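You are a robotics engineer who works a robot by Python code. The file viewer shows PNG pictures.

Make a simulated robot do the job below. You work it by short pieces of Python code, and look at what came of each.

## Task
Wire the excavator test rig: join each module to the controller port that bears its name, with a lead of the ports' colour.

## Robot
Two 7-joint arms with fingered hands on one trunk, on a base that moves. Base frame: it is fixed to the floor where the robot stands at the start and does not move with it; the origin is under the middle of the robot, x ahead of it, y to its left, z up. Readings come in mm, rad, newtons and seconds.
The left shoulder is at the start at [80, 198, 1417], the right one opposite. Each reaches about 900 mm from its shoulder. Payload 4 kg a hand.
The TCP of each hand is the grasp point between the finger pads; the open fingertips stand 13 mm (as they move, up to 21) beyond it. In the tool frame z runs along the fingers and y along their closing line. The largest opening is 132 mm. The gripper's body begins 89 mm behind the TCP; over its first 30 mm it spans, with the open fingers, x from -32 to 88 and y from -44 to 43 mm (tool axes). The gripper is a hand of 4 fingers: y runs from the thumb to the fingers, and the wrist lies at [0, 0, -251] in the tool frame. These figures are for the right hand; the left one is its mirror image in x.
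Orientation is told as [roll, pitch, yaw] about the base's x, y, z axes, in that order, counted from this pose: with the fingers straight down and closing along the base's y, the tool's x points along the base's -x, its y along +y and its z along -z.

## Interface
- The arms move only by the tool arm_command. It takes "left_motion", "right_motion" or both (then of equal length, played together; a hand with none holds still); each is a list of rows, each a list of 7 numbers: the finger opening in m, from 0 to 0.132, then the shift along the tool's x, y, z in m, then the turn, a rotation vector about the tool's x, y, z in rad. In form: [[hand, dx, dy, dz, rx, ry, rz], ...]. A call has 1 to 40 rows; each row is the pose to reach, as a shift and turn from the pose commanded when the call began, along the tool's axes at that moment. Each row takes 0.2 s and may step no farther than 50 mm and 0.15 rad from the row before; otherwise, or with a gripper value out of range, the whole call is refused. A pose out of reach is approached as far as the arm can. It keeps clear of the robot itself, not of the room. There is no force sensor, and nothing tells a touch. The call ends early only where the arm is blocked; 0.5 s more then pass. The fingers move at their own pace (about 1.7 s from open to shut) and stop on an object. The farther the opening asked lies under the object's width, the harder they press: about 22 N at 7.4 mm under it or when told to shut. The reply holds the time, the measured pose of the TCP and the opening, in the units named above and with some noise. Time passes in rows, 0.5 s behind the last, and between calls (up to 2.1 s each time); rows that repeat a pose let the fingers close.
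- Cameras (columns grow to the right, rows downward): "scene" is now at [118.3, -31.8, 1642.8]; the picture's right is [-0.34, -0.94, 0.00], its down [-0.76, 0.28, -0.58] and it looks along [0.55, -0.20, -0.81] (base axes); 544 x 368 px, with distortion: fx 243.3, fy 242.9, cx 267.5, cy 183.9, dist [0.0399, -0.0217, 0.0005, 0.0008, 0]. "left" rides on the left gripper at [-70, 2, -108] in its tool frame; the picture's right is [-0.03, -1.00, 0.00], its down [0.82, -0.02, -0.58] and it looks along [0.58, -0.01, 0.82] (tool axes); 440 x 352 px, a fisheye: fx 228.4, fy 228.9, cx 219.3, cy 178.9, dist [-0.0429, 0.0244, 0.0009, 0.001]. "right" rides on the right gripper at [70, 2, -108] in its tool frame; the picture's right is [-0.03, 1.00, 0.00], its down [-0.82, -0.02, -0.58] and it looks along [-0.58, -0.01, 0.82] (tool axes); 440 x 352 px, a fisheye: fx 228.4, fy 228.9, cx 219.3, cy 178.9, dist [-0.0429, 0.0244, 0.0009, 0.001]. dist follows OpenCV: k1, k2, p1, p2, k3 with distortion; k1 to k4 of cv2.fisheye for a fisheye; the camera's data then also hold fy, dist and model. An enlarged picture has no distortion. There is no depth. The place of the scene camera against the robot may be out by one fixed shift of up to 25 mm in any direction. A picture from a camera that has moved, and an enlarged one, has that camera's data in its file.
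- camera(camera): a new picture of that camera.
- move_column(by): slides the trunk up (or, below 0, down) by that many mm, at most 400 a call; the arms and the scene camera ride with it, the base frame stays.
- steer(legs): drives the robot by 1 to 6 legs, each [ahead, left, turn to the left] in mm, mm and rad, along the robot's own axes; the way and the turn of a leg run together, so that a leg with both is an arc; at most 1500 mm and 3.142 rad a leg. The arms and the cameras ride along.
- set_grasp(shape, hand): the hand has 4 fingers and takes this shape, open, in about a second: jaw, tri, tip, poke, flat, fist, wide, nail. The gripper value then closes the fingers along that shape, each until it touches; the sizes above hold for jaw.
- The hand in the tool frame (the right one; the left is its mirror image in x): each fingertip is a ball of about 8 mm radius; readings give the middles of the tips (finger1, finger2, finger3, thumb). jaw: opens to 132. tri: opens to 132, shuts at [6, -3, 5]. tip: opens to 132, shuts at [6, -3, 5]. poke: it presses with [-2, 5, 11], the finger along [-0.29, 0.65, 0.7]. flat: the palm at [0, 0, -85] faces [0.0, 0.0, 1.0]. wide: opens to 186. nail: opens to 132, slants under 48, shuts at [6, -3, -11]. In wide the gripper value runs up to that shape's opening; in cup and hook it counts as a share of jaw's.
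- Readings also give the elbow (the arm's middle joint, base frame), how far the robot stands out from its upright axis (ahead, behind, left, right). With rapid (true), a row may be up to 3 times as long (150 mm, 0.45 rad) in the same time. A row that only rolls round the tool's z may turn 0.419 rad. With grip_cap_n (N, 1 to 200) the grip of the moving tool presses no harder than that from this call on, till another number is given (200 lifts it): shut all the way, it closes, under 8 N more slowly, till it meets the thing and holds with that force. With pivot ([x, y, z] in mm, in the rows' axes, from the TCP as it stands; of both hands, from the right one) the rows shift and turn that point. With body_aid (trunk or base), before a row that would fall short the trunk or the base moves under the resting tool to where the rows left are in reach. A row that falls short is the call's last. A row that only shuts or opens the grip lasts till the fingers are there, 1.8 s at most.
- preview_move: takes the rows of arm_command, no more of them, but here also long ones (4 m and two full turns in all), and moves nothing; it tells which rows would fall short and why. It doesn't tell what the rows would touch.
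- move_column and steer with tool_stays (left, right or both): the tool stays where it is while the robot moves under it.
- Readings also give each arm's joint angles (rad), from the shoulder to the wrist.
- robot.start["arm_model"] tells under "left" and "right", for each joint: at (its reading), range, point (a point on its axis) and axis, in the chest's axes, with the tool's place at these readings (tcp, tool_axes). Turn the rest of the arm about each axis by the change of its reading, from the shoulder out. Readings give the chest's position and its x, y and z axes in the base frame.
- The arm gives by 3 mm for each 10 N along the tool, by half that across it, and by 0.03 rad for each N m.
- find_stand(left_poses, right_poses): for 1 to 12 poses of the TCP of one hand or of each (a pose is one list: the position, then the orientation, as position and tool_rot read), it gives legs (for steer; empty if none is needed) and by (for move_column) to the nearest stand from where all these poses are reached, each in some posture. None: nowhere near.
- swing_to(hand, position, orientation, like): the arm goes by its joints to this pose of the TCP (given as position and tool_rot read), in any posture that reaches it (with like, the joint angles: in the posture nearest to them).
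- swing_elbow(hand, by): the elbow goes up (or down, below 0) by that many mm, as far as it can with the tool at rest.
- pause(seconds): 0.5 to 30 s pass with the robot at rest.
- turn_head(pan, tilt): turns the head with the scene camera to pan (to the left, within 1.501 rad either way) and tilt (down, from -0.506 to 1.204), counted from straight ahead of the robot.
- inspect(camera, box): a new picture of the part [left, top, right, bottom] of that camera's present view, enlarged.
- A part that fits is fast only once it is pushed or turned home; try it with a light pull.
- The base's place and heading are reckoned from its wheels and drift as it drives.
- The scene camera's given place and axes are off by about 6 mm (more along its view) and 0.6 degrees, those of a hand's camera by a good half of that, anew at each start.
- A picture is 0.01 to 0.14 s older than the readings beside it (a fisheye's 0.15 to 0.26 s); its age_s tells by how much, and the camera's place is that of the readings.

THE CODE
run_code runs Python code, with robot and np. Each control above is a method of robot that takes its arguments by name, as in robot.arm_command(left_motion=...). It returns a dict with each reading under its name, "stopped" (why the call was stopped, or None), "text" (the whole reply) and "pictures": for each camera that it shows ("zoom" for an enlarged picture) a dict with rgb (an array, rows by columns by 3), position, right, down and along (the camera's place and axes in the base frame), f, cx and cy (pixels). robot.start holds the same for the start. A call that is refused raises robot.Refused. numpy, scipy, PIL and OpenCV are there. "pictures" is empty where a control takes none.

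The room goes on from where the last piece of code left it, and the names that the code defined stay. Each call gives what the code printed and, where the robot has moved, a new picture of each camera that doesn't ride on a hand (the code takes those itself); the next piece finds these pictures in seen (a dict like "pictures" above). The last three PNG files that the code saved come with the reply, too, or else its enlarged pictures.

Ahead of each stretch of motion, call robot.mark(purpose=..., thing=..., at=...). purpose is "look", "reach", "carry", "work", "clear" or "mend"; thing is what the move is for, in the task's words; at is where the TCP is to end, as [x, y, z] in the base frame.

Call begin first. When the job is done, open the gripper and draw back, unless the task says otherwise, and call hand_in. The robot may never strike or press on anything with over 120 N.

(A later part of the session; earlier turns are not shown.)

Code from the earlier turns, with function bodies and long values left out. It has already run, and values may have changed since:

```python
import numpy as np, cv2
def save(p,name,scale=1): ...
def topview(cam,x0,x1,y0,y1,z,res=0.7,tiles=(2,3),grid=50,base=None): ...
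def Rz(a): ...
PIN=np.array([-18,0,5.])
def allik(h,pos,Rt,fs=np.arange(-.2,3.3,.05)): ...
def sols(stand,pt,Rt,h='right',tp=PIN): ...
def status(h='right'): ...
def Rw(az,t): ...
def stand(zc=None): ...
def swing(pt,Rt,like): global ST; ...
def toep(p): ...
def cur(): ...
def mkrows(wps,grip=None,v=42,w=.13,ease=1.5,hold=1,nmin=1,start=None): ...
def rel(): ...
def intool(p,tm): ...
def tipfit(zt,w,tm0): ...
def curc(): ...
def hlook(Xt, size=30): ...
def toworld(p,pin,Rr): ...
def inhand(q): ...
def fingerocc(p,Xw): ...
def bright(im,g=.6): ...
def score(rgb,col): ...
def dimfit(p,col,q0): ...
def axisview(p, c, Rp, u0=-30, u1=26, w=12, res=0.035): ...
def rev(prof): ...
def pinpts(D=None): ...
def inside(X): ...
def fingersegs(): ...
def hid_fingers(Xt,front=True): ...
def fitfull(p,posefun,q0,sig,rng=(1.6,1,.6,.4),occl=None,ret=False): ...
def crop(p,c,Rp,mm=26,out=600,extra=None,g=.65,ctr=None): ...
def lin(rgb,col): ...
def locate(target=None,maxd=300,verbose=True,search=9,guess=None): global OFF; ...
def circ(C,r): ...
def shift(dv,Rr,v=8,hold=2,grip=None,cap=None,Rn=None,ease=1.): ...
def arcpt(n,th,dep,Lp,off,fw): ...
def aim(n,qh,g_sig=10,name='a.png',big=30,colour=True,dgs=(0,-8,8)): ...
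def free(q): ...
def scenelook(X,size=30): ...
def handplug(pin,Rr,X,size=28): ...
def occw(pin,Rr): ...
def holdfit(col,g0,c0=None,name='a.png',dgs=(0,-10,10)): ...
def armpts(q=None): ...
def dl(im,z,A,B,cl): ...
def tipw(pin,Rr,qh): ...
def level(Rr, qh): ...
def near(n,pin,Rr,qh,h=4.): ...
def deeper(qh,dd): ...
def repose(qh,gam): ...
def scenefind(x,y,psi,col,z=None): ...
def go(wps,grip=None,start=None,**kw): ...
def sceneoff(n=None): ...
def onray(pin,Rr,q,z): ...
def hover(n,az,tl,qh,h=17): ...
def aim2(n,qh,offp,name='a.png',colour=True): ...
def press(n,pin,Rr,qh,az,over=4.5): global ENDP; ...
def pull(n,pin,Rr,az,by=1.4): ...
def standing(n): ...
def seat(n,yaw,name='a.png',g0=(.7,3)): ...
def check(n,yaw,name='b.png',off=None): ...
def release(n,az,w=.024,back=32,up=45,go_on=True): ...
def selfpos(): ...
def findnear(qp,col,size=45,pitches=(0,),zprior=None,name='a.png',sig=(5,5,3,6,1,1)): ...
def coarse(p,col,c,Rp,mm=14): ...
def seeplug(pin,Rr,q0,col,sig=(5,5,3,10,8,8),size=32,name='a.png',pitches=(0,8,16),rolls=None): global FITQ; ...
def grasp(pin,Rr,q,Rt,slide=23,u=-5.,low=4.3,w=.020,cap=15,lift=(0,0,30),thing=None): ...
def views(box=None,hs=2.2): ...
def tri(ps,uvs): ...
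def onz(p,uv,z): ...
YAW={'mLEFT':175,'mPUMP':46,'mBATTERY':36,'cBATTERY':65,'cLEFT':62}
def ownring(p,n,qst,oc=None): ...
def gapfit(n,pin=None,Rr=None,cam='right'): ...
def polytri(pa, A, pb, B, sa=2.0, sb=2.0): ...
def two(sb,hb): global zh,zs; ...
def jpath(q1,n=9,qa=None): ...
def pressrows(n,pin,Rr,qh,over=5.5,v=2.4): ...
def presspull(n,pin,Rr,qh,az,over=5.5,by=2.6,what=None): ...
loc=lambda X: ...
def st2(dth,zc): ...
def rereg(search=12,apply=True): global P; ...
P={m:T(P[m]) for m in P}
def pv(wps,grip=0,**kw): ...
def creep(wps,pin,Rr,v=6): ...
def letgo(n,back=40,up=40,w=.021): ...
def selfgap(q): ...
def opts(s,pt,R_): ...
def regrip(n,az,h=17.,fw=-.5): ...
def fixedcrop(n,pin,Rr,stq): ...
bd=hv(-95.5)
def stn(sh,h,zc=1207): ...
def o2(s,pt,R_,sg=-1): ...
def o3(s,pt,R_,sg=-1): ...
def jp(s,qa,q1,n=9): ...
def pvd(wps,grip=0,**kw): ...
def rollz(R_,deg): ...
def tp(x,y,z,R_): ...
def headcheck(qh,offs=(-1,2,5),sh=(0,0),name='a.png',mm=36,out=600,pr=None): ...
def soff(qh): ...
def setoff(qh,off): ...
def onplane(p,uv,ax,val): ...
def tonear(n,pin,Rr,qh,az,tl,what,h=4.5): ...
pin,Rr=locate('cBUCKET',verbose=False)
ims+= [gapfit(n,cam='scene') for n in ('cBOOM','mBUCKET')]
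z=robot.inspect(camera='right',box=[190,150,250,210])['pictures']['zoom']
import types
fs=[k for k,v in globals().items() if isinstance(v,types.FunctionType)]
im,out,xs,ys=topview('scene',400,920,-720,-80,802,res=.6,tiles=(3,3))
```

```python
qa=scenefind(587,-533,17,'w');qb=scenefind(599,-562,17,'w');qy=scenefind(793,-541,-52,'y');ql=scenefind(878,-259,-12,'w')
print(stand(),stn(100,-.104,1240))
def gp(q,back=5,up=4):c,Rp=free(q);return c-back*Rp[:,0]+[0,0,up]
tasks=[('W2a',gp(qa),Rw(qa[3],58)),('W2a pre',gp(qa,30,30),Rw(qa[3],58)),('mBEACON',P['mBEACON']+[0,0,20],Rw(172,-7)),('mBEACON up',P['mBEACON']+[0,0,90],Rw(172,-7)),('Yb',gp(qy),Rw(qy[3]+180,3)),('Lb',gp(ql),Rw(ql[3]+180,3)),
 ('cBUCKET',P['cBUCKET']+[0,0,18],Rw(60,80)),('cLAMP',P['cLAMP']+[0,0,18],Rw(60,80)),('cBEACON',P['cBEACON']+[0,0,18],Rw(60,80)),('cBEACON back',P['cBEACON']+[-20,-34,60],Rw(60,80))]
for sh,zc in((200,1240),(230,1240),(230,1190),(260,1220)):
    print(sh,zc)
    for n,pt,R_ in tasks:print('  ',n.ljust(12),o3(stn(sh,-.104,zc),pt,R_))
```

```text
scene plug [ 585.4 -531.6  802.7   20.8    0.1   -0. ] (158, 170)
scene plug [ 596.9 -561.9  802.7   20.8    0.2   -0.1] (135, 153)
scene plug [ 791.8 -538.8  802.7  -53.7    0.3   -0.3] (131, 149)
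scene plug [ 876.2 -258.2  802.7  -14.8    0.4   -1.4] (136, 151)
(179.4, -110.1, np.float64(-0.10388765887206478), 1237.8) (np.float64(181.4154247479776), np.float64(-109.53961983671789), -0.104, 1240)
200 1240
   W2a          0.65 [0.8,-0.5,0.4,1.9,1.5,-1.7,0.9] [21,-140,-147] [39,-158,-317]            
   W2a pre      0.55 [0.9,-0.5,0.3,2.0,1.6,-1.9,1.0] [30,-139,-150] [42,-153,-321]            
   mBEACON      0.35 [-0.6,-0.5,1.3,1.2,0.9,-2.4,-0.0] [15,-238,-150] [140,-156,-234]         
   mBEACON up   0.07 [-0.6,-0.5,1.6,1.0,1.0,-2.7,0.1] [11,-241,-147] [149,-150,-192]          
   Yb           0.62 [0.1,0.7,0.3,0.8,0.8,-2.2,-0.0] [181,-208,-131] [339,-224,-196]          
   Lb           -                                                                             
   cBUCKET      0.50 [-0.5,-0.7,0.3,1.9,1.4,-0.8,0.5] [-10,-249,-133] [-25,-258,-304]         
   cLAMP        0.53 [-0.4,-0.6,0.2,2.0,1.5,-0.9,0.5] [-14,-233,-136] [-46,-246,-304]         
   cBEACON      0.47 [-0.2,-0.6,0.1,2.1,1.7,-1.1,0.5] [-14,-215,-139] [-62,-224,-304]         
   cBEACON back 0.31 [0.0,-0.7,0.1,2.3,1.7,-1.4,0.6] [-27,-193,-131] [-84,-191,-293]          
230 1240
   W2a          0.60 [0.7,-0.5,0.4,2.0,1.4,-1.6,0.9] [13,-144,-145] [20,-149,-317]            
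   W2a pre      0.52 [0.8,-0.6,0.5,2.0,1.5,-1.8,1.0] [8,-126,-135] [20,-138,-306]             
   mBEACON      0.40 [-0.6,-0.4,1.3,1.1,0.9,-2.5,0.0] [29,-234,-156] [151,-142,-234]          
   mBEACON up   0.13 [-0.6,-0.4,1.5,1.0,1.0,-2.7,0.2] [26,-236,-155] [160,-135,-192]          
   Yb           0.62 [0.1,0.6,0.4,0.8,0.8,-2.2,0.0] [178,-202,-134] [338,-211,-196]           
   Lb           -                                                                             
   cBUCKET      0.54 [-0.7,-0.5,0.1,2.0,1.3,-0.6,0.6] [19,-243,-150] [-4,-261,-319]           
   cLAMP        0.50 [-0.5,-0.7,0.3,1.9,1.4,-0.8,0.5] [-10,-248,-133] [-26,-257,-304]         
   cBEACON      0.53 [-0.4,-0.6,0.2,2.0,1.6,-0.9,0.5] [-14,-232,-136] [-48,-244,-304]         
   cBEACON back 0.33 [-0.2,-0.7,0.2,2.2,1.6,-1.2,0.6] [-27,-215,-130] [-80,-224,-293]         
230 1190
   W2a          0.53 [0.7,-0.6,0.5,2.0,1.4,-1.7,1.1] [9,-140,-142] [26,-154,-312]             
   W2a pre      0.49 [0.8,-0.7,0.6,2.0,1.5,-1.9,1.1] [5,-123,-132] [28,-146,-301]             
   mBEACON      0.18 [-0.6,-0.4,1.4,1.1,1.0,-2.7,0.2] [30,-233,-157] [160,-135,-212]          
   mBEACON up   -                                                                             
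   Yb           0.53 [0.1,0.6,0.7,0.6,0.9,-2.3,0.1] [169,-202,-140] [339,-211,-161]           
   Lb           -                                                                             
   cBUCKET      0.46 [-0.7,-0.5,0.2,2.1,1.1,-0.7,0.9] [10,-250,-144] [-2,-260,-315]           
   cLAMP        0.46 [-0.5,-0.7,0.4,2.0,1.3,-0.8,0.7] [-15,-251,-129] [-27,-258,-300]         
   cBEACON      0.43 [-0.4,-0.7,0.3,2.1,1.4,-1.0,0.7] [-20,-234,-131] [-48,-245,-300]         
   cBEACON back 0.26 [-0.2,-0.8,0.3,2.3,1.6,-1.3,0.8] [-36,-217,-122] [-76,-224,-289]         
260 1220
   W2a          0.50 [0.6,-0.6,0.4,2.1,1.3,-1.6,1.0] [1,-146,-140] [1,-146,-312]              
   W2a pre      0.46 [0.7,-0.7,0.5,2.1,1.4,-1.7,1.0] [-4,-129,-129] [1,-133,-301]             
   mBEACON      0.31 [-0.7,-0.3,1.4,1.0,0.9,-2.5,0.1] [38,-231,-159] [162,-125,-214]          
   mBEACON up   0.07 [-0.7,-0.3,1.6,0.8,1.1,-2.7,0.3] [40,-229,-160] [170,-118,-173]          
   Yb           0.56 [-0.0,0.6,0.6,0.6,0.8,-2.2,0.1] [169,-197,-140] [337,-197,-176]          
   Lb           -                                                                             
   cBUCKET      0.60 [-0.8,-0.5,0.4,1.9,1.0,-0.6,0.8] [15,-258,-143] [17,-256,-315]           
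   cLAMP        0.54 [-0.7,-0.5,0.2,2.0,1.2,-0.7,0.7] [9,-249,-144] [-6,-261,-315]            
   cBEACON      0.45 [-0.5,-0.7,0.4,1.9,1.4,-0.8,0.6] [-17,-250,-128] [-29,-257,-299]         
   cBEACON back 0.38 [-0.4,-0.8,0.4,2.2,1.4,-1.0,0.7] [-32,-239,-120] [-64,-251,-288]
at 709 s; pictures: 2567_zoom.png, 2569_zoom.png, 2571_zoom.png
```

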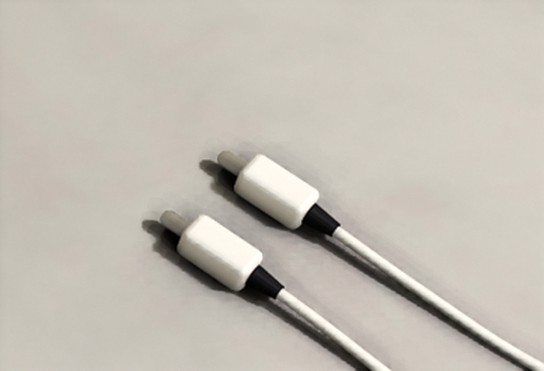

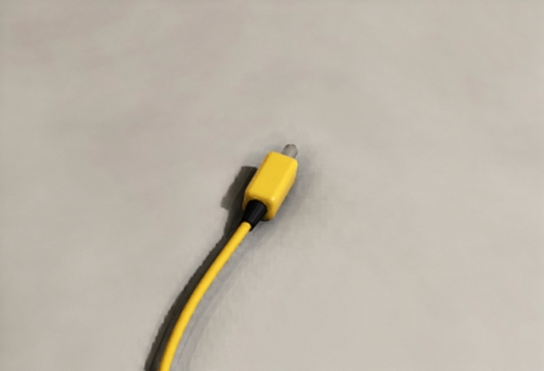

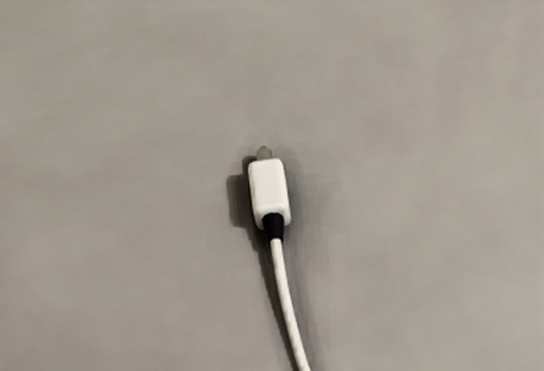

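```python
for sh in (170,200):
  for zc in (1200,1160,1120,1080):
    print(sh,zc,o3(stn(sh,-.104,zc),gp(ql,5,4.5),Rw(165,0)),o3(stn(sh,-.104,zc),gp(ql,5,5.5),Rw(165,-3)))
print('R type')
for sh in (170,200):
  for zc in (1240,1180):
    print(sh,zc,o3(stn(sh,-.104,zc),gp(ql),Rw(-15,58)),o3(stn(sh,-.104,zc),gp(ql),Rw(-15,58),1))
print(robot.start['arm_model']['right'])
```

```text
170 1200 -                                                                              0.41 [-0.3,1.1,0.0,0.4,0.6,-1.9,-0.5] [220,-150,-75] [379,-97,-110]           
170 1160 0.31 [-0.3,1.2,0.0,0.3,0.6,-2.0,-0.5] [229,-148,-53] [392,-96,-70]             0.42 [-0.3,1.1,0.2,0.5,0.7,-2.0,-0.4] [216,-151,-82] [378,-97,-101]           
170 1120 0.42 [-0.3,1.3,-0.0,0.5,0.8,-2.2,-0.3] [229,-148,-52] [391,-96,-76]            0.48 [-0.3,1.1,0.2,0.5,0.7,-2.2,-0.3] [218,-150,-79] [380,-96,-91]            
170 1080 0.40 [-0.3,1.2,0.1,0.4,0.8,-2.3,-0.3] [229,-148,-53] [393,-96,-51]             0.51 [-0.3,1.1,0.1,0.6,0.9,-2.4,-0.2] [222,-149,-69] [385,-95,-82]            
200 1200 -                                                                              -                                                                             
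200 1160 -                                                                              0.42 [-0.4,1.2,-0.0,0.5,0.6,-2.0,-0.4] [225,-141,-57] [383,-80,-85]           
200 1120 -                                                                              0.45 [-0.4,1.2,0.1,0.5,0.7,-2.1,-0.3] [224,-141,-60] [383,-80,-76]            
200 1080 0.32 [-0.4,1.5,-0.1,0.4,0.7,-2.1,-0.3] [234,-139,-18] [395,-79,-21]            0.45 [-0.4,1.3,-0.0,0.6,0.8,-2.3,-0.2] [227,-140,-50] [387,-79,-67]           
R type
170 1240 0.29 [-0.5,0.3,0.2,1.2,-0.4,-1.1,2.7] [123,-173,-159] [225,-118,-286]          0.74 [-0.5,0.1,0.7,0.8,2.1,1.0,-0.9] [97,-187,-166] [226,-117,-256]           
170 1180 0.37 [-0.5,0.4,0.1,1.4,-0.3,-1.3,2.6] [135,-166,-154] [231,-115,-287]          0.70 [-0.5,0.1,0.8,0.8,2.2,1.1,-1.1] [89,-191,-167] [226,-118,-242]           
200 1240 0.23 [-0.5,0.5,-0.2,1.3,-0.4,-1.1,2.8] [152,-152,-143] [233,-103,-286]         0.78 [-0.5,0.2,0.6,0.8,2.1,1.0,-0.9] [110,-177,-163] [234,-102,-256]          
200 1180 0.29 [-0.5,0.4,0.3,1.2,-0.3,-1.3,2.7] [128,-167,-157] [237,-100,-272]          0.75 [-0.5,0.2,0.7,0.9,2.1,1.2,-1.0] [102,-182,-165] [234,-102,-242]          
{'at': [0.23213, -0.70476, 1.23098, 1.4673, 2.03872, 2.64644, 0.23579], 'range': [[-1.8675, 1.8675], [-1.15192, 2.16421], [-0.45379, 1.65806], [0.03491, 2.56563], [-2.86234, 2.86234], [-2.86234, 2.86234], [-3.00197, 3.00197]], 'point': [[77.4, -197.0, 100.4], [77.5, -197.0, 0.3], [-28.1, -172.0, -127.8], [84.5, -198.6, -254.7], [185.6, -222.5, -247.3], [369.5, -266.0, -161.8], [369.7, -266.1, -231.8]], 'axis': [[0.0017, -0.0004, -1.0], [-0.2301, -0.9732, 0.0], [-0.2301, -0.9732, 0.0], [-0.2301, -0.9732, 0.0], [0.8868, -0.2097, 0.4119], [0.8432, 0.202, -0.4982], [0.0025, -0.0004, -1.0]], 'slides': [False, False, False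, False, False, False, False], 'tcp': [370.2, -266.1, -413.2], 'tool_axes': [[-1.0, 0.0, -0.0025], [0.0, 1.0, -0.0004], [0.0025, -0.0004, -1.0]]}
at 709 s; pictures: none, as the robot has not moved
```

```python
SH=95;DZ=60;eq=lambda X:np.array(X,float)-bd*SH-[0,0,DZ]
for zc in (1298,1330):
  for n,pt,R_ in tasks[:4]:print('  ',zc,n.ljust(12),o3(stn(100+SH,-.104,zc),pt,R_))
Rg=Rw(qa[3],58)
W=[(eq([545,-330,935]),Rw(48,72)),(eq([555,-480,880]),Rw(28,62)),(eq(gp(qa,30,30)),Rg),(eq(gp(qa,28,8)),Rg),(eq(gp(qa)),Rg)]
pvd(W,.02,v=36,w=.12)
W2_=W+[(eq(gp(qa,5,40)),Rg),(eq([620,-470,900]),Rw(55,38)),(eq([640,-350,945]),Rw(120,8)),(eq(P['mBEACON']+[8,0,70]),Rw(172,-7))]
pvd(W2_,.02,v=48,w=.145)
```

```text
1298 W2a          0.63 [0.8,-0.4,0.2,1.8,1.5,-1.6,0.7] [37,-155,-157] [40,-158,-329]            
   1298 W2a pre      0.66 [0.9,-0.5,0.4,1.8,1.5,-1.8,0.8] [28,-135,-148] [40,-150,-318]            
   1298 mBEACON      0.57 [-0.6,-0.4,1.1,1.2,0.7,-2.3,-0.2] [20,-234,-153] [132,-163,-262]         
   1298 mBEACON up   0.32 [-0.6,-0.4,1.3,1.2,0.9,-2.5,0.0] [17,-236,-151] [143,-156,-236]          
   1330 W2a          0.64 [0.8,-0.5,0.5,1.5,1.4,-1.5,0.5] [21,-139,-147] [44,-162,-315]            
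   1330 W2a pre      0.67 [0.9,-0.5,0.4,1.7,1.5,-1.7,0.7] [29,-137,-149] [41,-151,-319]            
   1330 mBEACON      0.68 [-0.6,-0.4,0.9,1.3,0.7,-2.2,-0.2] [28,-229,-157] [129,-164,-279]         
   1330 mBEACON up   0.42 [-0.6,-0.4,1.1,1.3,0.9,-2.4,-0.1] [21,-233,-154] [139,-158,-254]         
15  row 1, 2, 3, 4, 5, 6, 7, 8, 9, 10, 11, 12, 13, 14, 15 (row 1: the arm would meet the robot' | at [ 511. -130.  884.] az 59 t 80 wrist [ 381. -343.  945.]
32  row 1, 2, 3, 4, 5, 6, 7, 8, 9, 10, 11, 12, 13, 14, 15, 16, 17, 18, 19, 20, 21, 22, 23, 24,  | at [ 513. -134.  884.] az 58 t 80 wrist [ 382. -346.  947.]
at 709 s; pictures: scene
```

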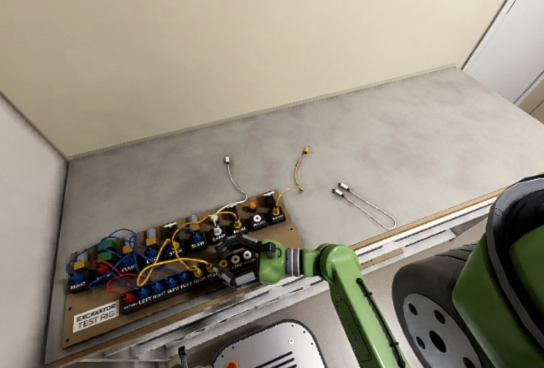

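```python
end=[(eq(gp(qa,30,30)),Rg),(eq(gp(qa,28,8)),Rg),(eq(gp(qa)),Rg)]
for W in ([(eq([570,-225,945]),Rw(52,66)),(eq([610,-370,925]),Rw(36,56)),(eq([585,-505,875]),Rw(24,56))],
          [(eq([590,-215,945]),Rw(55,62)),(eq([640,-370,925]),Rw(36,52)),(eq([595,-505,875]),Rw(24,55))],
          [(eq([600,-215,945]),Rw(58,55)),(eq([650,-370,925]),Rw(40,45)),(eq([600,-505,875]),Rw(24,50))],
          [(eq([560,-200,945]),Rw(60,70)),(eq([610,-370,925]),Rw(36,56)),(eq([585,-505,875]),Rw(24,56))]):
    pvd(W+end,.02,v=36,w=.12)
print(robot.preview_move(right_motion=mkrows(W+end,.02,v=36,w=.12))['text'])
```

```text
17  row 7 (row 7: the arm would meet the robot's body; short by 26.0 mm and 0.052 rad; another  | at [ 618. -248.  870.] az 39 t 58 wrist [ 457. -378. 1022.]
18 ok
19 ok
17  row 7 (row 7: the arm would meet the robot's body; short by 23.0 mm and 0.052 rad; another  | at [ 617. -239.  871.] az 41 t 59 wrist [ 459. -375. 1019.]
right hand would fall short: row 7 (row 7: the arm would meet the robot's body; short by 23.0 mm and 0.052 rad; another posture of the arm reaches the last pose; with body_aid the robot looks for a place from which the rows are in reach)
right fingertips at the last pose, as now bent (base frame): [[616.0, -453.0, 777.0], [598.0, -459.0, 746.0], [583.0, -422.0, 746.0], [602.0, -415.0, 777.0]]
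at 709 s; pictures: scene
```

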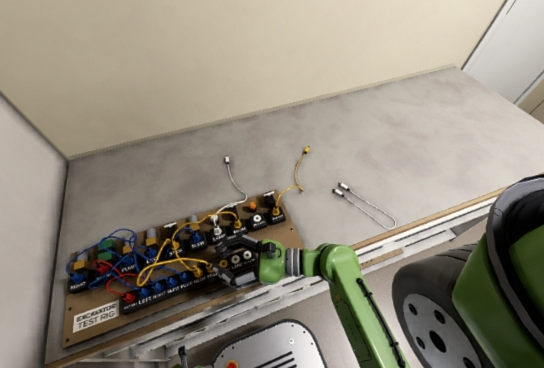

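```python
robot.mark(purpose='reach',thing='first plug of the white BEACON lead',at=(gp(qa)-Rg@PIN).tolist())
ST=robot.move_column(by=60);status()
h=stand()[2];v=Rz(h).T@(bd*SH);print(v)
ST=robot.steer(legs=[[float(v[0])-1.0,float(v[1]),0.]]);status();print(stand(),ST['stopped'])
T=rereg()
qa=scenefind(*T(qa[:3])[:2],qa[3],'w');qb=scenefind(*T(qb[:3])[:2],qb[3],'w');qy=scenefind(*T(qy[:3])[:2],qy[3],'y');ql=scenefind(*T(ql[:3])[:2],ql[3],'w')
views([60,130,400,340],None)
```

```text
t 710.7 stop None right [503.3, -123.0, 961.5] [0.117, 1.412, -1.981] w 26.2 q [0.051, -0.997, 0.654, 1.918, 1.806, -1.426, 0.457]
[  0.76 -95.     0.  ]
t 712.4 stop None right [494.2, -220.7, 963.2] [0.109, 1.41, -1.982] w 26.2 q [0.051, -0.998, 0.654, 1.92, 1.805, -1.426, 0.459]
(168.9, -210.6, np.float64(-0.10177818605990029), 1296.9) None
cBUCKET [ 0.1 -0.1  0. ] 10.64; cLAMP [ 0.  -0.1  0. ] 10.64; 
turn -0.0014 shift [ 0.  -0.1  0. ] resid 0.02 scale 0.9985
scene plug [ 586.3 -531.   802.7   21.    -0.     0.1] (147, 169)
scene plug [ 597.5 -561.1  802.7   20.9    0.     0.1] (152, 168)
scene plug [ 792.3 -538.   802.7  -53.5    0.5   -0. ] (126, 151)
scene plug [ 876.7 -257.7  802.7  -14.7   -0.    -0.4] (140, 152)
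at 712 s; pictures: scene, z.png
```

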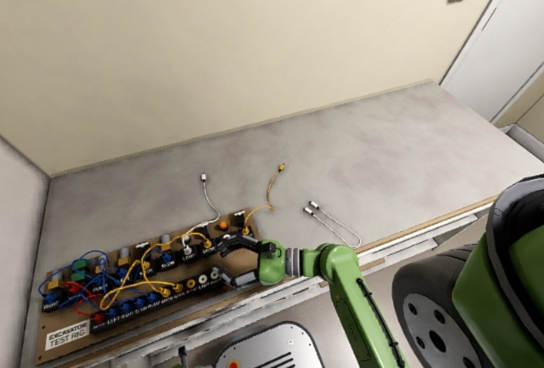

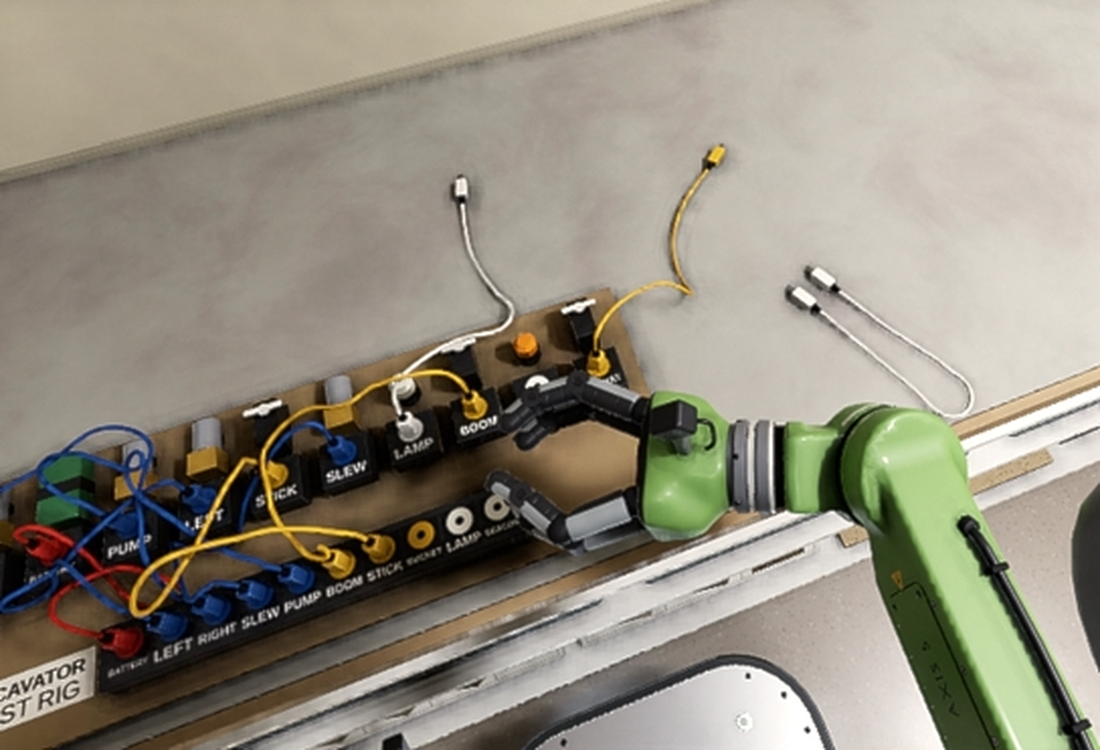

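```python
Rg=Rw(qa[3],58)
W=[([590,-218,948],Rw(55,62)),([642,-370,935],Rw(36,52)),([597,-505,880],Rw(24,55)),(gp(qa,30,30),Rg)]
pvd(W+[(gp(qa,28,8),Rg),(gp(qa),Rg)],.02,v=36,w=.12)
go(W,.020,v=36,w=.12)
pin,Rr,q=findnear(qa,'w');print(q)
views(None,2)
```

```text
18 ok
t 715.1 n 17 stop stopped in row 11 (right hand): the arm was blocked; the commanded pose is now the measured one pinch [ 639.6 -363.7  932.7] w 20.5 q [0.16, -0.71, 0.99, 1.7, 1.19, -1.62, 1.22] stopped in row 11 (right hand): the arm was blocked; the commanded pose is now the measured one
plug [ 586.7 -519.3  802.7   25.8   -0.     1.4] (1, 171)
height over plug: by size 132.2, by reading 129.4
[ 586.82 -518.38  804.53   25.81   -0.01    1.44]
at 715 s; pictures: scene, a.png, h.png
```

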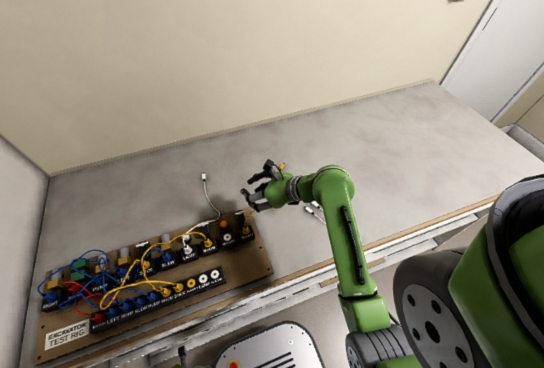

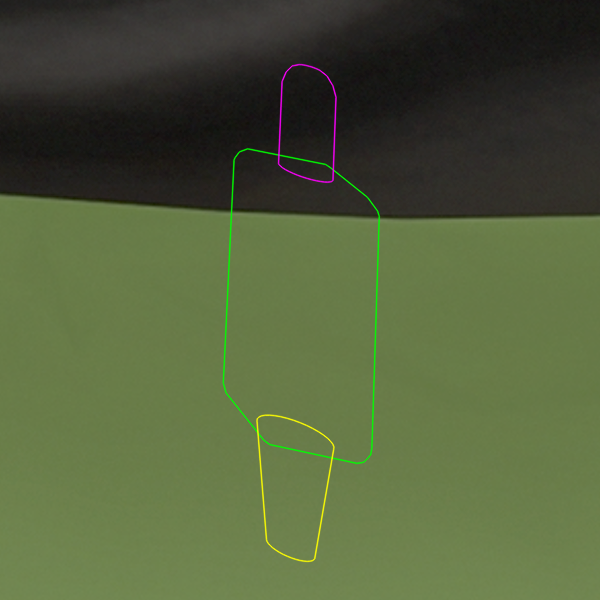

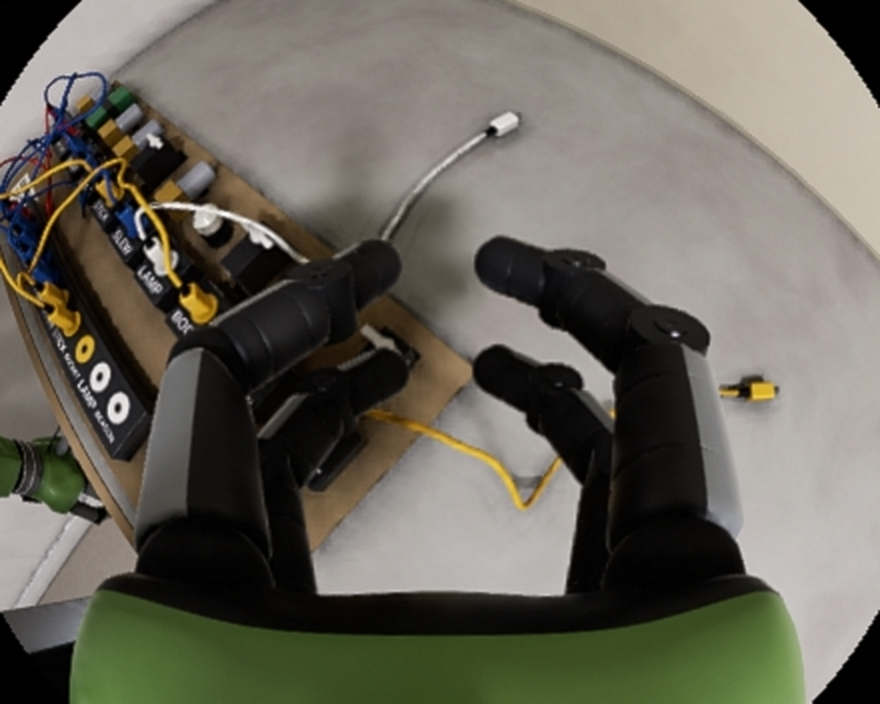

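```python
qc=np.array(ST['right_joint angles']);print(qc,selfgap(qc));print(ST['text'])
for nm,pt,R_ in (('here',)+cur(),('pre',gp(qa,30,30),Rg),('grip',gp(qa),Rg)):
    print(nm)
    for m,q_ in sorted(sols(stand(),pt,R_),key=lambda t:(t[1][5]>0,t[1][1])):
        g=selfgap(q_);print('  %.2f'%m,q_.round(2).tolist(),g[0].round().tolist(),g[1].round().tolist())
```

```text
[ 0.16 -0.71  0.99  1.7   1.19 -1.62  1.22] (array([ -31., -179., -127.]), array([  49., -192., -279.]))
time_s: 715.1
left_position: [325.3, -24.6, 572.0]
left_tool_rot: [-0.002, 0.0, -0.102]
left_gripper_width: 26.6
left_shape: jaw
left_fingertips: [[-18.2, 19.9, 5.1], [19.2, 20.0, 4.7], [18.1, -21.3, 4.8], [-17.7, -21.2, 4.3]]
left_joint angles: [0.003, -1.052, 0.738, 1.225, 2.854, 1.066, -1.861]
left_elbow: [109.7, -3.2, 1040.9]
right_position: [645.1, -359.7, 950.1]
right_tool_rot: [-0.009, 0.926, -2.505]
right_gripper_width: 20.5
right_shape: tip
right_fingertips: [[17.5, 17.8, 5.6], [-17.9, 18.4, 4.3], [-17.9, -18.0, 5.1], [18.5, -17.8, 4.6]]
right_joint angles: [0.162, -0.714, 0.988, 1.702, 1.187, -1.621, 1.223]
right_elbow: [202.1, -408.2, 1013.4]
right joints allow a turn about the tool's z of: [0.0, -4.363]
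trunk travel left (down, up): [-703.0, 137.0]
robot x, y, heading: [168.7, -206.7, -0.098]
stands out: [528.0, 275.0, 275.0, 294.0]
chest position: [171.9, -207.3, 1293.7]
chest axes: [[0.9948, -0.1016, -0.0001], [0.1016, 0.9948, 0.0001], [0.0001, -0.0001, 1.0]]
head pan, tilt: [-0.351, 0.946]
stopped in row 11 (right hand): the arm was blocked; the commanded pose is now the measured one
here
  0.06 [0.16, -1.09, 1.55, 1.29, 1.15, -1.41, 0.98] [-69.0, -173.0, -78.0] [37.0, -190.0, -212.0]
  0.14 [0.16, -1.01, 1.43, 1.38, 1.16, -1.45, 1.04] [-63.0, -174.0, -89.0] [38.0, -190.0, -227.0]
  0.22 [0.16, -0.93, 1.31, 1.47, 1.16, -1.5, 1.09] [-55.0, -175.0, -100.0] [40.0, -191.0, -242.0]
  0.31 [0.16, -0.84, 1.19, 1.56, 1.17, -1.55, 1.14] [-46.0, -176.0, -111.0] [43.0, -191.0, -258.0]
  0.40 [0.16, -0.75, 1.05, 1.66, 1.18, -1.6, 1.2] [-36.0, -178.0, -122.0] [47.0, -192.0, -272.0]
  0.49 [0.16, -0.66, 0.9, 1.76, 1.2, -1.65, 1.25] [-23.0, -180.0, -133.0] [51.0, -193.0, -287.0]
  0.60 [0.16, -0.55, 0.73, 1.87, 1.21, -1.7, 1.3] [-9.0, -183.0, -143.0] [56.0, -193.0, -302.0]
  0.57 [0.16, -0.43, 0.53, 2.0, 1.23, -1.75, 1.36] [9.0, -186.0, -153.0] [62.0, -194.0, -316.0]
  0.41 [0.16, -0.27, 0.26, 2.16, 1.25, -1.8, 1.42] [34.0, -190.0, -162.0] [68.0, -195.0, -330.0]
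  0.04 [0.16, -1.09, 1.55, 1.29, -2.79, 1.41, -2.96] [-69.0, -173.0, -78.0] [37.0, -190.0, -212.0]
  0.04 [0.16, -1.01, 1.43, 1.38, -2.82, 1.45, -2.94] [-63.0, -174.0, -89.0] [38.0, -190.0, -227.0]
  0.01 [0.16, -0.93, 1.31, 1.47, -2.85, 1.5, -2.92] [-55.0, -175.0, -100.0] [40.0, -191.0, -242.0]
pre
  0.03 [0.89, -1.12, 1.57, 0.89, 1.49, -1.51, 0.36] [-18.0, -80.0, -74.0] [50.0, -162.0, -208.0]
  0.09 [0.89, -1.06, 1.45, 1.01, 1.49, -1.55, 0.42] [-15.0, -83.0, -82.0] [47.0, -159.0, -223.0]
  0.15 [0.89, -1.0, 1.33, 1.12, 1.49, -1.58, 0.48] [-12.0, -87.0, -90.0] [44.0, -156.0, -238.0]
  0.22 [0.89, -0.93, 1.19, 1.24, 1.49, -1.61, 0.54] [-7.0, -93.0, -100.0] [42.0, -153.0, -253.0]
  0.30 [0.89, -0.85, 1.05, 1.36, 1.5, -1.65, 0.59] [-2.0, -99.0, -110.0] [41.0, -151.0, -268.0]
  0.39 [0.89, -0.77, 0.89, 1.48, 1.51, -1.68, 0.65] [4.0, -107.0, -121.0] [40.0, -150.0, -283.0]
  0.49 [0.89, -0.66, 0.7, 1.62, 1.52, -1.72, 0.71] [12.0, -117.0, -132.0] [39.0, -149.0, -299.0]
  0.61 [0.89, -0.54, 0.47, 1.77, 1.53, -1.76, 0.77] [23.0, -130.0, -144.0] [39.0, -149.0, -314.0]
  0.57 [0.89, -0.35, 0.11, 1.99, 1.54, -1.8, 0.83] [42.0, -153.0, -158.0] [39.0, -149.0, -329.0]
  0.03 [0.89, -1.12, 1.57, 0.89, -2.54, 1.51, 2.62] [-18.0, -80.0, -74.0] [50.0, -162.0, -208.0]
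  0.09 [0.89, -1.06, 1.45, 1.01, -2.56, 1.55, 2.66] [-15.0, -83.0, -82.0] [47.0, -159.0, -223.0]
  0.15 [0.89, -1.0, 1.33, 1.12, -2.59, 1.58, 2.69] [-12.0, -87.0, -90.0] [44.0, -156.0, -238.0]
  0.22 [0.89, -0.93, 1.19, 1.24, -2.61, 1.61, 2.72] [-7.0, -93.0, -100.0] [42.0, -153.0, -253.0]
  0.23 [0.89, -0.85, 1.05, 1.36, -2.63, 1.65, 2.75] [-2.0, -99.0, -110.0] [41.0, -151.0, -268.0]
  0.21 [0.89, -0.77, 0.89, 1.48, -2.66, 1.68, 2.77] [4.0, -107.0, -121.0] [40.0, -150.0, -283.0]
  0.18 [0.89, -0.66, 0.7, 1.62, -2.68, 1.72, 2.8] [12.0, -117.0, -132.0] [39.0, -149.0, -299.0]
  0.16 [0.89, -0.54, 0.47, 1.77, -2.7, 1.76, 2.83] [23.0, -130.0, -144.0] [39.0, -149.0, -314.0]
  0.14 [0.89, -0.35, 0.11, 1.99, -2.72, 1.79, 2.85] [42.0, -153.0, -158.0] [39.0, -149.0, -329.0]
grip
  0.04 [0.79, -1.05, 1.61, 0.69, 1.47, -1.35, 0.26] [-25.0, -93.0, -83.0] [59.0, -178.0, -206.0]
  0.14 [0.79, -1.02, 1.5, 0.82, 1.46, -1.38, 0.32] [-23.0, -96.0, -88.0] [55.0, -174.0, -220.0]
  0.18 [0.79, -0.97, 1.38, 0.94, 1.45, -1.41, 0.38] [-20.0, -99.0, -95.0] [51.0, -170.0, -234.0]
  0.24 [0.79, -0.91, 1.25, 1.06, 1.45, -1.44, 0.43] [-16.0, -103.0, -103.0] [48.0, -167.0, -249.0]
  0.31 [0.79, -0.85, 1.11, 1.18, 1.45, -1.47, 0.49] [-11.0, -108.0, -111.0] [45.0, -164.0, -264.0]
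  0.38 [0.79, -0.77, 0.96, 1.31, 1.44, -1.51, 0.55] [-4.0, -114.0, -121.0] [43.0, -161.0, -279.0]
  0.47 [0.79, -0.68, 0.78, 1.45, 1.45, -1.54, 0.61] [4.0, -122.0, -131.0] [41.0, -160.0, -294.0]
  0.58 [0.79, -0.57, 0.57, 1.6, 1.45, -1.58, 0.66] [14.0, -133.0, -141.0] [40.0, -158.0, -309.0]
  0.73 [0.79, -0.42, 0.28, 1.79, 1.45, -1.61, 0.72] [30.0, -149.0, -153.0] [39.0, -158.0, -325.0]
  0.04 [0.79, -1.05, 1.61, 0.69, -2.43, 1.35, 2.64] [-25.0, -93.0, -83.0] [59.0, -178.0, -206.0]
  0.14 [0.79, -1.02, 1.5, 0.82, -2.46, 1.38, 2.68] [-23.0, -96.0, -88.0] [55.0, -174.0, -220.0]
  0.18 [0.79, -0.97, 1.38, 0.94, -2.49, 1.41, 2.71] [-20.0, -99.0, -95.0] [51.0, -170.0, -234.0]
  0.24 [0.79, -0.91, 1.25, 1.06, -2.52, 1.44, 2.75] [-16.0, -103.0, -103.0] [48.0, -167.0, -249.0]
  0.22 [0.79, -0.85, 1.11, 1.18, -2.55, 1.47, 2.78] [-11.0, -108.0, -111.0] [45.0, -164.0, -264.0]
  0.19 [0.79, -0.77, 0.96, 1.31, -2.58, 1.51, 2.81] [-4.0, -114.0, -121.0] [43.0, -161.0, -279.0]
  0.16 [0.79, -0.68, 0.78, 1.45, -2.6, 1.54, 2.84] [4.0, -122.0, -131.0] [41.0, -160.0, -294.0]
  0.13 [0.79, -0.57, 0.57, 1.6, -2.63, 1.58, 2.87] [14.0, -133.0, -141.0] [40.0, -158.0, -309.0]
  0.10 [0.79, -0.42, 0.28, 1.79, -2.65, 1.61, 2.9] [30.0, -149.0, -153.0] [39.0, -158.0, -325.0]
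at 715 s; pictures: none, as the robot has not moved
```

```python
for zc in (1340,1385,1425):
  for nm,pt,R_ in (('here',cur()[0]+[0,0,zc-1294],cur()[1]),('here-low',)+cur(),('pre',gp(qa,30,30),Rg),('grip',gp(qa),Rg),('lift',gp(qa,5,90),Rw(45,45)),('mB',P['mBEACON']+[0,0,20],Rw(172,-7))):
    S_=sorted([t for t in sols(stand(zc),pt,R_) if t[1][5]<0],key=lambda t:-t[1][1])
    b_=max(S_,key=lambda t:t[0]) if S_ else None
    print(zc,nm.ljust(8),*['%.2f %s %s |'%(m,q_.round(2).tolist()[:4],selfgap(q_)[0].astype(int).tolist()) for m,q_ in (S_[:2]+[b_] if S_ else [])])
```

```text
1340 here     0.40 [0.16, -0.27, 0.25, 2.16] [34, -190, -162] | 0.57 [0.16, -0.43, 0.52, 2.0] [9, -186, -153] | 0.60 [0.16, -0.55, 0.73, 1.87] [-9, -183, -143] |
1340 here-low 0.44 [0.16, -0.25, 0.12, 2.13] [36, -190, -162] | 0.64 [0.16, -0.44, 0.46, 1.93] [7, -185, -152] | 0.64 [0.16, -0.44, 0.46, 1.93] [7, -185, -152] |
1340 pre      0.56 [0.89, -0.34, 0.11, 1.84] [42, -153, -158] | 0.62 [0.89, -0.53, 0.47, 1.61] [24, -131, -145] | 0.62 [0.89, -0.53, 0.47, 1.61] [24, -131, -145] |
1340 grip     0.74 [0.79, -0.41, 0.29, 1.62] [31, -150, -154] | 0.60 [0.79, -0.55, 0.57, 1.42] [16, -135, -143] | 0.74 [0.79, -0.41, 0.29, 1.62] [31, -150, -154] |
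1340 lift     0.52 [0.7, -0.04, 0.09, 1.9] [73, -193, -167] | 0.58 [0.7, -0.23, 0.46, 1.67] [48, -172, -163] | 0.69 [0.7, -0.45, 0.89, 1.37] [22, -150, -151] |
1340 mB       0.51 [-0.57, -0.07, 0.34, 1.68] [68, -203, -167] | 0.60 [-0.57, -0.21, 0.61, 1.49] [49, -216, -164] | 0.68 [-0.57, -0.31, 0.81, 1.34] [35, -225, -160] |
1385 here     0.40 [0.16, -0.27, 0.25, 2.16] [34, -190, -162] | 0.57 [0.16, -0.43, 0.52, 2.0] [9, -186, -153] | 0.60 [0.16, -0.55, 0.73, 1.87] [-9, -183, -143] |
1385 here-low 0.53 [0.16, -0.26, 0.07, 2.03] [35, -190, -162] | 0.69 [0.16, -0.46, 0.45, 1.81] [4, -185, -150] | 0.69 [0.16, -0.46, 0.45, 1.81] [4, -185, -150] |
1385 pre      0.62 [0.89, -0.35, 0.17, 1.64] [41, -152, -157] | 0.64 [0.89, -0.52, 0.5, 1.42] [25, -133, -146] | 0.64 [0.89, -0.52, 0.5, 1.42] [25, -133, -146] |
1385 grip     0.77 [0.79, -0.38, 0.31, 1.42] [34, -153, -156] | 0.65 [0.79, -0.51, 0.58, 1.22] [20, -139, -147] | 0.77 [0.79, -0.38, 0.31, 1.42] [34, -153, -156] |
1385 lift     0.59 [0.7, -0.09, 0.13, 1.75] [67, -188, -167] | 0.75 [0.7, -0.26, 0.48, 1.53] [44, -169, -162] | 0.77 [0.7, -0.38, 0.71, 1.36] [31, -157, -156] |
1385 mB       0.76 [-0.57, -0.11, 0.38, 1.53] [62, -207, -167] | 0.84 [-0.57, -0.24, 0.64, 1.35] [44, -219, -163] | 0.84 [-0.57, -0.24, 0.64, 1.35] [44, -219, -163] |
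1425 here     0.40 [0.16, -0.27, 0.25, 2.16] [34, -190, -162] | 0.57 [0.16, -0.43, 0.52, 2.0] [9, -186, -153] | 0.60 [0.16, -0.55, 0.73, 1.87] [-9, -183, -143] |
1425 here-low 0.70 [0.16, -0.36, 0.25, 1.81] [19, -187, -157] | 0.63 [0.16, -0.52, 0.55, 1.62] [-4, -183, -146] | 0.70 [0.16, -0.36, 0.25, 1.81] [19, -187, -157] |
1425 pre      0.76 [0.89, -0.39, 0.32, 1.37] [38, -148, -155] | 0.64 [0.89, -0.51, 0.58, 1.18] [26, -134, -146] | 0.76 [0.89, -0.39, 0.32, 1.37] [38, -148, -155] |
1425 grip     0.08 [0.79, 0.0, -0.37, 1.62] [78, -197, -168] | 0.41 [0.79, -0.16, -0.05, 1.46] [59, -178, -165] | 0.79 [0.79, -0.37, 0.39, 1.17] [35, -154, -157] |
1425 lift     0.76 [0.7, -0.18, 0.3, 1.52] [55, -178, -165] | 0.84 [0.7, -0.31, 0.58, 1.33] [39, -164, -160] | 0.84 [0.7, -0.31, 0.58, 1.33] [39, -164, -160] |
1425 mB       0.62 [-0.57, -0.02, 0.17, 1.55] [76, -198, -168] | 0.95 [-0.57, -0.17, 0.5, 1.33] [53, -213, -165] | 0.95 [-0.57, -0.17, 0.5, 1.33] [53, -213, -165] |
at 715 s; pictures: none, as the robot has not moved
```

```python
robot.mark(purpose='mend',thing='first plug of the white BEACON lead',at=(gp(qa,30,30)-Rg@PIN).tolist())
ST=robot.move_column(by=112,tool_stays='right');status();print(selfgap(ST['right_joint angles']),stand())
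for m,q_ in sorted([t for t in sols(stand(),*cur()) if t[1][5]<0],key=lambda t:t[1][1])[-5:]:
    g=selfgap(q_);print('  %.2f'%m,q_.round(2).tolist(),g[0].round().tolist(),g[1].round().tolist())
```

```text
t 717.8 stop None right [645.1, -359.3, 950.0] [-0.009, 0.926, -2.505] w 20.5 q [0.161, -0.67, 0.827, 1.51, 1.148, -1.332, 0.897]
(array([ -25., -180., -131.]), array([  36., -190., -292.])) (171.2, -207.6, np.float64(-0.10177818605990029), 1399.5)
  0.37 [0.16, -0.78, 1.04, 1.34, 1.15, -1.27, 0.82] [-39.0, -178.0, -119.0] [38.0, -191.0, -272.0]
  0.46 [0.16, -0.7, 0.88, 1.47, 1.15, -1.32, 0.88] [-29.0, -180.0, -129.0] [37.0, -190.0, -287.0]
  0.56 [0.16, -0.6, 0.69, 1.6, 1.15, -1.36, 0.93] [-15.0, -182.0, -139.0] [37.0, -190.0, -302.0]
  0.68 [0.16, -0.47, 0.46, 1.76, 1.15, -1.41, 0.98] [3.0, -185.0, -150.0] [37.0, -190.0, -318.0]
  0.55 [0.16, -0.27, 0.09, 1.98, 1.15, -1.45, 1.04] [33.0, -190.0, -161.0] [39.0, -191.0, -333.0]
at 718 s; pictures: scene
```

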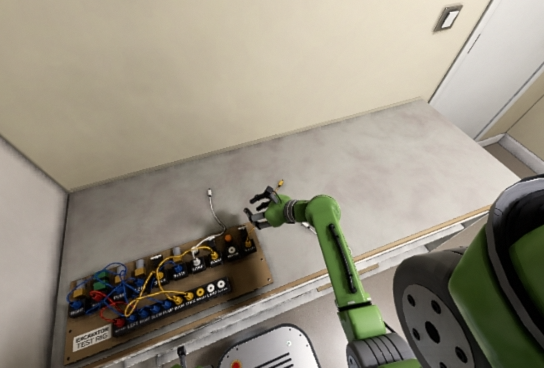

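```python
ST=robot.swing_elbow(hand='right',by=-46);status();print(selfgap(ST['right_joint angles']),ST['text'].split('\n')[-1])
W=[([612,-490,892],Rw(26,52)),(gp(qa,30,30),Rg)]
pvd(W+[(gp(qa,28,8),Rg),(gp(qa),Rg)],.02,v=26,w=.1)
for nm,pt,R_ in (('pre',gp(qa,30,30),Rg),('grip',gp(qa),Rg)):
    S_=sorted([t for t in sols(stand(),pt,R_) if t[1][5]<0],key=lambda t:-t[1][1])
    print(nm.ljust(8),*['%.2f %s %s %s|'%(m,q_.round(2).tolist()[:4],selfgap(q_)[0].astype(int).tolist(),selfgap(q_)[1].astype(int).tolist()) for m,q_ in S_[:3]])
```

```text
t 719.0 stop None right [645.2, -359.5, 950.1] [-0.009, 0.926, -2.505] w 20.5 q [0.161, -0.656, 0.801, 1.539, 1.147, -1.346, 0.915]
(array([ -23., -181., -133.]), array([  36., -190., -294.])) head pan, tilt: [-0.351, 0.946]
14 ok
pre      0.71 [0.88, -0.39, 0.26, 1.53] [38, -148, -155] [47, -159, -326]| 0.62 [0.88, -0.53, 0.55, 1.33] [24, -132, -145] [50, -163, -312]| 0.53 [0.88, -0.62, 0.76, 1.16] [16, -122, -136] [53, -167, -297]|
grip     0.76 [0.78, -0.39, 0.37, 1.32] [32, -151, -155] [55, -174, -323]| 0.65 [0.78, -0.5, 0.62, 1.13] [20, -140, -147] [60, -179, -309]| 0.57 [0.78, -0.58, 0.81, 0.97] [13, -132, -140] [64, -183, -296]|
at 719 s; pictures: scene
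```

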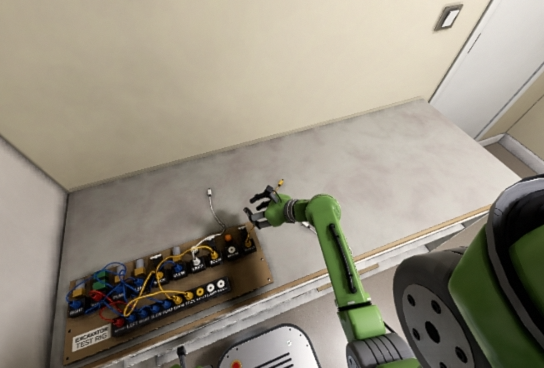

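```python
def fine(s,pt,Rt,sg=-1):
    bx,by,th,zc=s;Rb=Rz(th);return [t for t in allik('right',Rb.T@(np.asarray(pt,float)-Rt@PIN-[bx,by,zc]),Rb.T@Rt,fs=np.arange(-.2,3.3,.01)) if t[1][5]*sg>0]
qc=np.array(ST['right_joint angles'])
for pt,R_ in (([600,-480,885],Rw(26,54)),(gp(qa,36,45),Rg)):
    S_=fine(stand(),pt,R_);b_=min(S_,key=lambda t:abs(t[1][1]+.12));print(b_[0],b_[1].round(2))
    jpath(b_[1],n=7);print([selfgap(qc+(b_[1]-qc)*u)[0].astype(int).tolist() for u in np.linspace(0,1,7)])
```

```text
0.035296571785892905 [ 0.57 -0.07 -0.42  2.13  1.31 -1.49  0.77]
[ 638. -363.  934.] z [0.64, 0.48, -0.6] wrist [ 484. -480. 1103.] elbow [ 187. -401. 1103.]
[ 633. -384.  917.] z [0.65, 0.46, -0.6] wrist [ 475. -496. 1086.] elbow [ 184. -397. 1089.]
[ 627. -404.  903.] z [0.67, 0.44, -0.6] wrist [ 466. -512. 1072.] elbow [ 182. -392. 1077.]
[ 621. -424.  893.] z [0.68, 0.42, -0.6] wrist [ 456. -526. 1061.] elbow [ 181. -388. 1069.]
[ 615. -443.  887.] z [0.7, 0.4, -0.6] wrist [ 445. -540. 1054.] elbow [ 181. -384. 1064.]
[ 607. -462.  884.] z [0.71, 0.38, -0.59] wrist [ 434. -553. 1051.] elbow [ 181. -379. 1063.]
[ 600. -480.  885.] z [0.73, 0.35, -0.59] wrist [ 423. -566. 1050.] elbow [ 183. -375. 1065.]
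[[-23, -181, -133], [-9, -177, -142], [7, -175, -150], [22, -176, -157], [38, -179, -162], [53, -184, -165], [68, -191, -167]]
0.48609443500712357 [ 0.9  -0.29  0.03  1.73  1.5  -1.61  0.5 ]
[ 638. -363.  934.] z [0.64, 0.48, -0.6] wrist [ 484. -480. 1103.] elbow [ 187. -401. 1103.]
[ 629. -400.  913.] z [0.65, 0.46, -0.6] wrist [ 471. -510. 1082.] elbow [ 186. -395. 1094.]
[ 618. -433.  894.] z [0.67, 0.43, -0.6] wrist [ 454. -538. 1063.] elbow [ 187. -388. 1085.]
[ 604. -464.  879.] z [0.7, 0.4, -0.59] wrist [ 434. -563. 1045.] elbow [ 188. -382. 1078.]
[ 588. -493.  866.] z [0.73, 0.38, -0.57] wrist [ 411. -585. 1028.] elbow [ 191. -376. 1072.]
[ 571. -519.  855.] z [0.76, 0.34, -0.55] wrist [ 386. -603. 1013.] elbow [ 194. -370. 1068.]
[ 553. -544.  848.] z [0.79, 0.3, -0.53] wrist [ 359. -618.  999.] elbow [ 199. -365. 1065.]
[[-23, -181, -133], [-13, -171, -139], [-1, -163, -144], [12, -158, -149], [25, -156, -154], [37, -156, -157], [48, -159, -161]]
at 719 s; pictures: none, as the robot has not moved
```

```python
pt=np.array([600,-480,898.]);R_=Rw(26,54);S_=fine(stand(),pt,R_);b_=min(S_,key=lambda t:abs(t[1][1]+.15));print(b_[0],b_[1].round(2))
robot.mark(purpose='reach',thing='first plug of the white BEACON lead',at=(gp(qa)-Rg@PIN).tolist())
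swing(pt,R_,b_[1]);print(selfgap(ST['right_joint angles']))
pvd([(gp(qa,30,30),Rg),(gp(qa,28,8),Rg),(gp(qa),Rg)],.02,v=20,w=.1)
```

```text
0.0011962111427558098 [ 0.57 -0.05 -0.45  2.19  1.31 -1.53  0.81]
t 720.9 stop None right [606.2, -477.7, 916.6] [0.0, 0.946, -2.686] w 20.5 q [0.572, -0.658, 0.703, 1.539, 1.311, -1.452, 0.702]
(array([  -9., -141., -133.]), array([  28., -165., -299.]))
11 ok
at 721 s; pictures: scene
```

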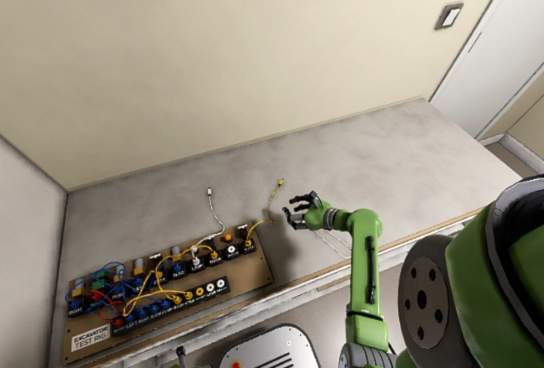

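```python
go([(gp(qa,30,30),Rg)],.020,v=16,w=.06);print(selfgap(ST['right_joint angles']))
pin,Rr,q=findnear(qa,'w');print(q)
views(None,2)
```

```text
t 723.2 n 9 stop None pinch [ 556.1 -540.2  830.9] w 20.5 q [0.89, -0.54, 0.56, 1.35, 1.48, -1.52, 0.38]
(array([  23., -130., -144.]), array([  48., -160., -311.]))
plug [ 582.  -529.7  806.3   20.9    1.2   -0.2] (145, 157)
height over plug: by size 27.1, by reading 27.6
[ 582.19 -529.6   805.97   20.9     1.21   -0.16]
at 723 s; pictures: scene, a.png, h.png
```

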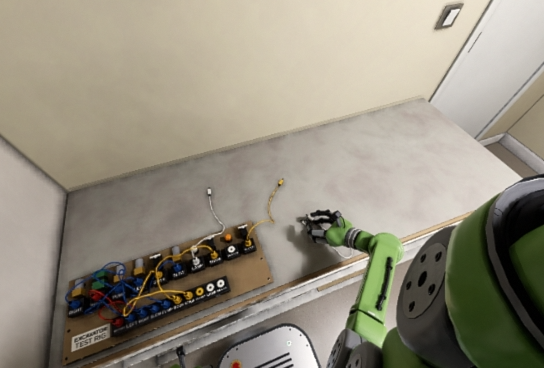

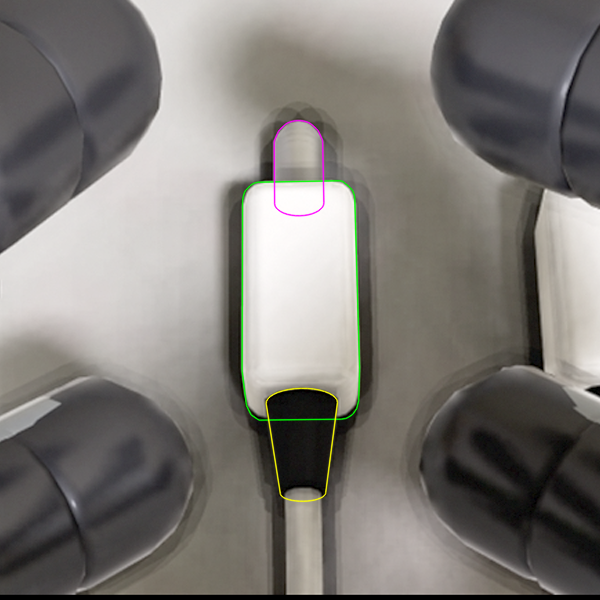

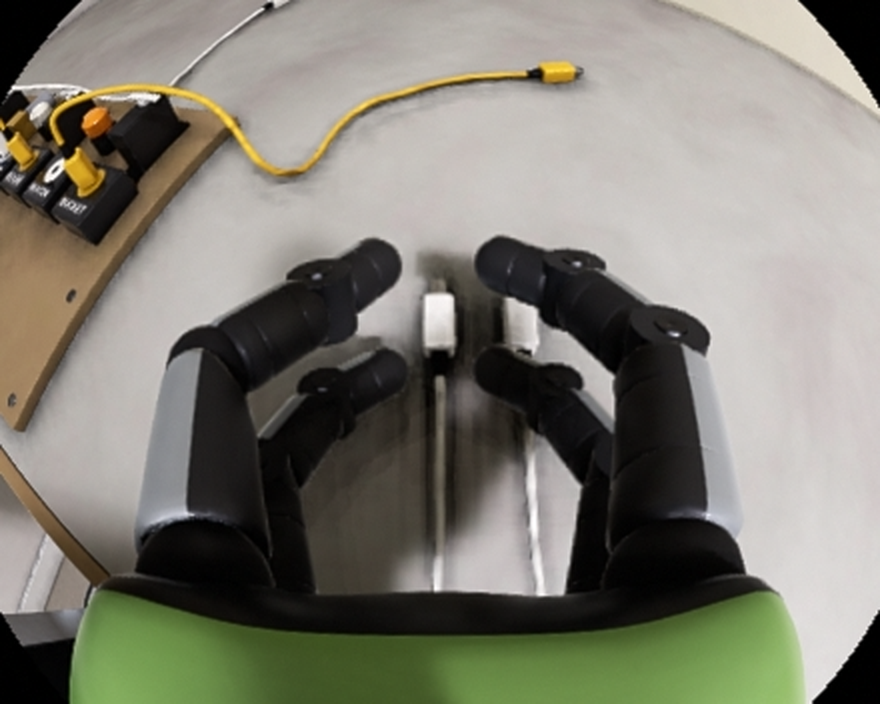

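```python
Rg=Rw(q[3],58)
tg=grasp(pin,Rr,q,Rg,slide=23,low=4.0,lift=(4,2,35),thing='first plug of the white BEACON lead')
qh=holdfit('w',-32)
views([250,170,400,280],2)
```

```text
t 726.4 n 9 stop None pinch [ 580.6 -531.7  809. ] w 2.3 q [0.79, -0.48, 0.5, 1.27, 1.47, -1.37, 0.3]
short [ 1.7 -0.5  1.5] [[18.7, 4.1, 4.6], [-18.3, 10.9, 4.5], [-17.9, -11.3, 5.4], [18.7, -6.1, 4.6]]
t 727.7 n 6 stop None pinch [ 586.1 -530.7  843.9] w 2.6 q [0.77, -0.54, 0.57, 1.36, 1.44, -1.41, 0.43]
[[18.7, 4.1, 4.6], [-18.3, 10.9, 4.5], [-17.9, -11.3, 5.4], [18.7, -6.1, 4.6]]
inhand [-20.1   0.3  11.3 -30.4  -0.6   0.5] (113, 123) pinch u,off [-4.4 -0.4 -4.9]
at 728 s; pictures: scene, a.png, z.png, h.png
```

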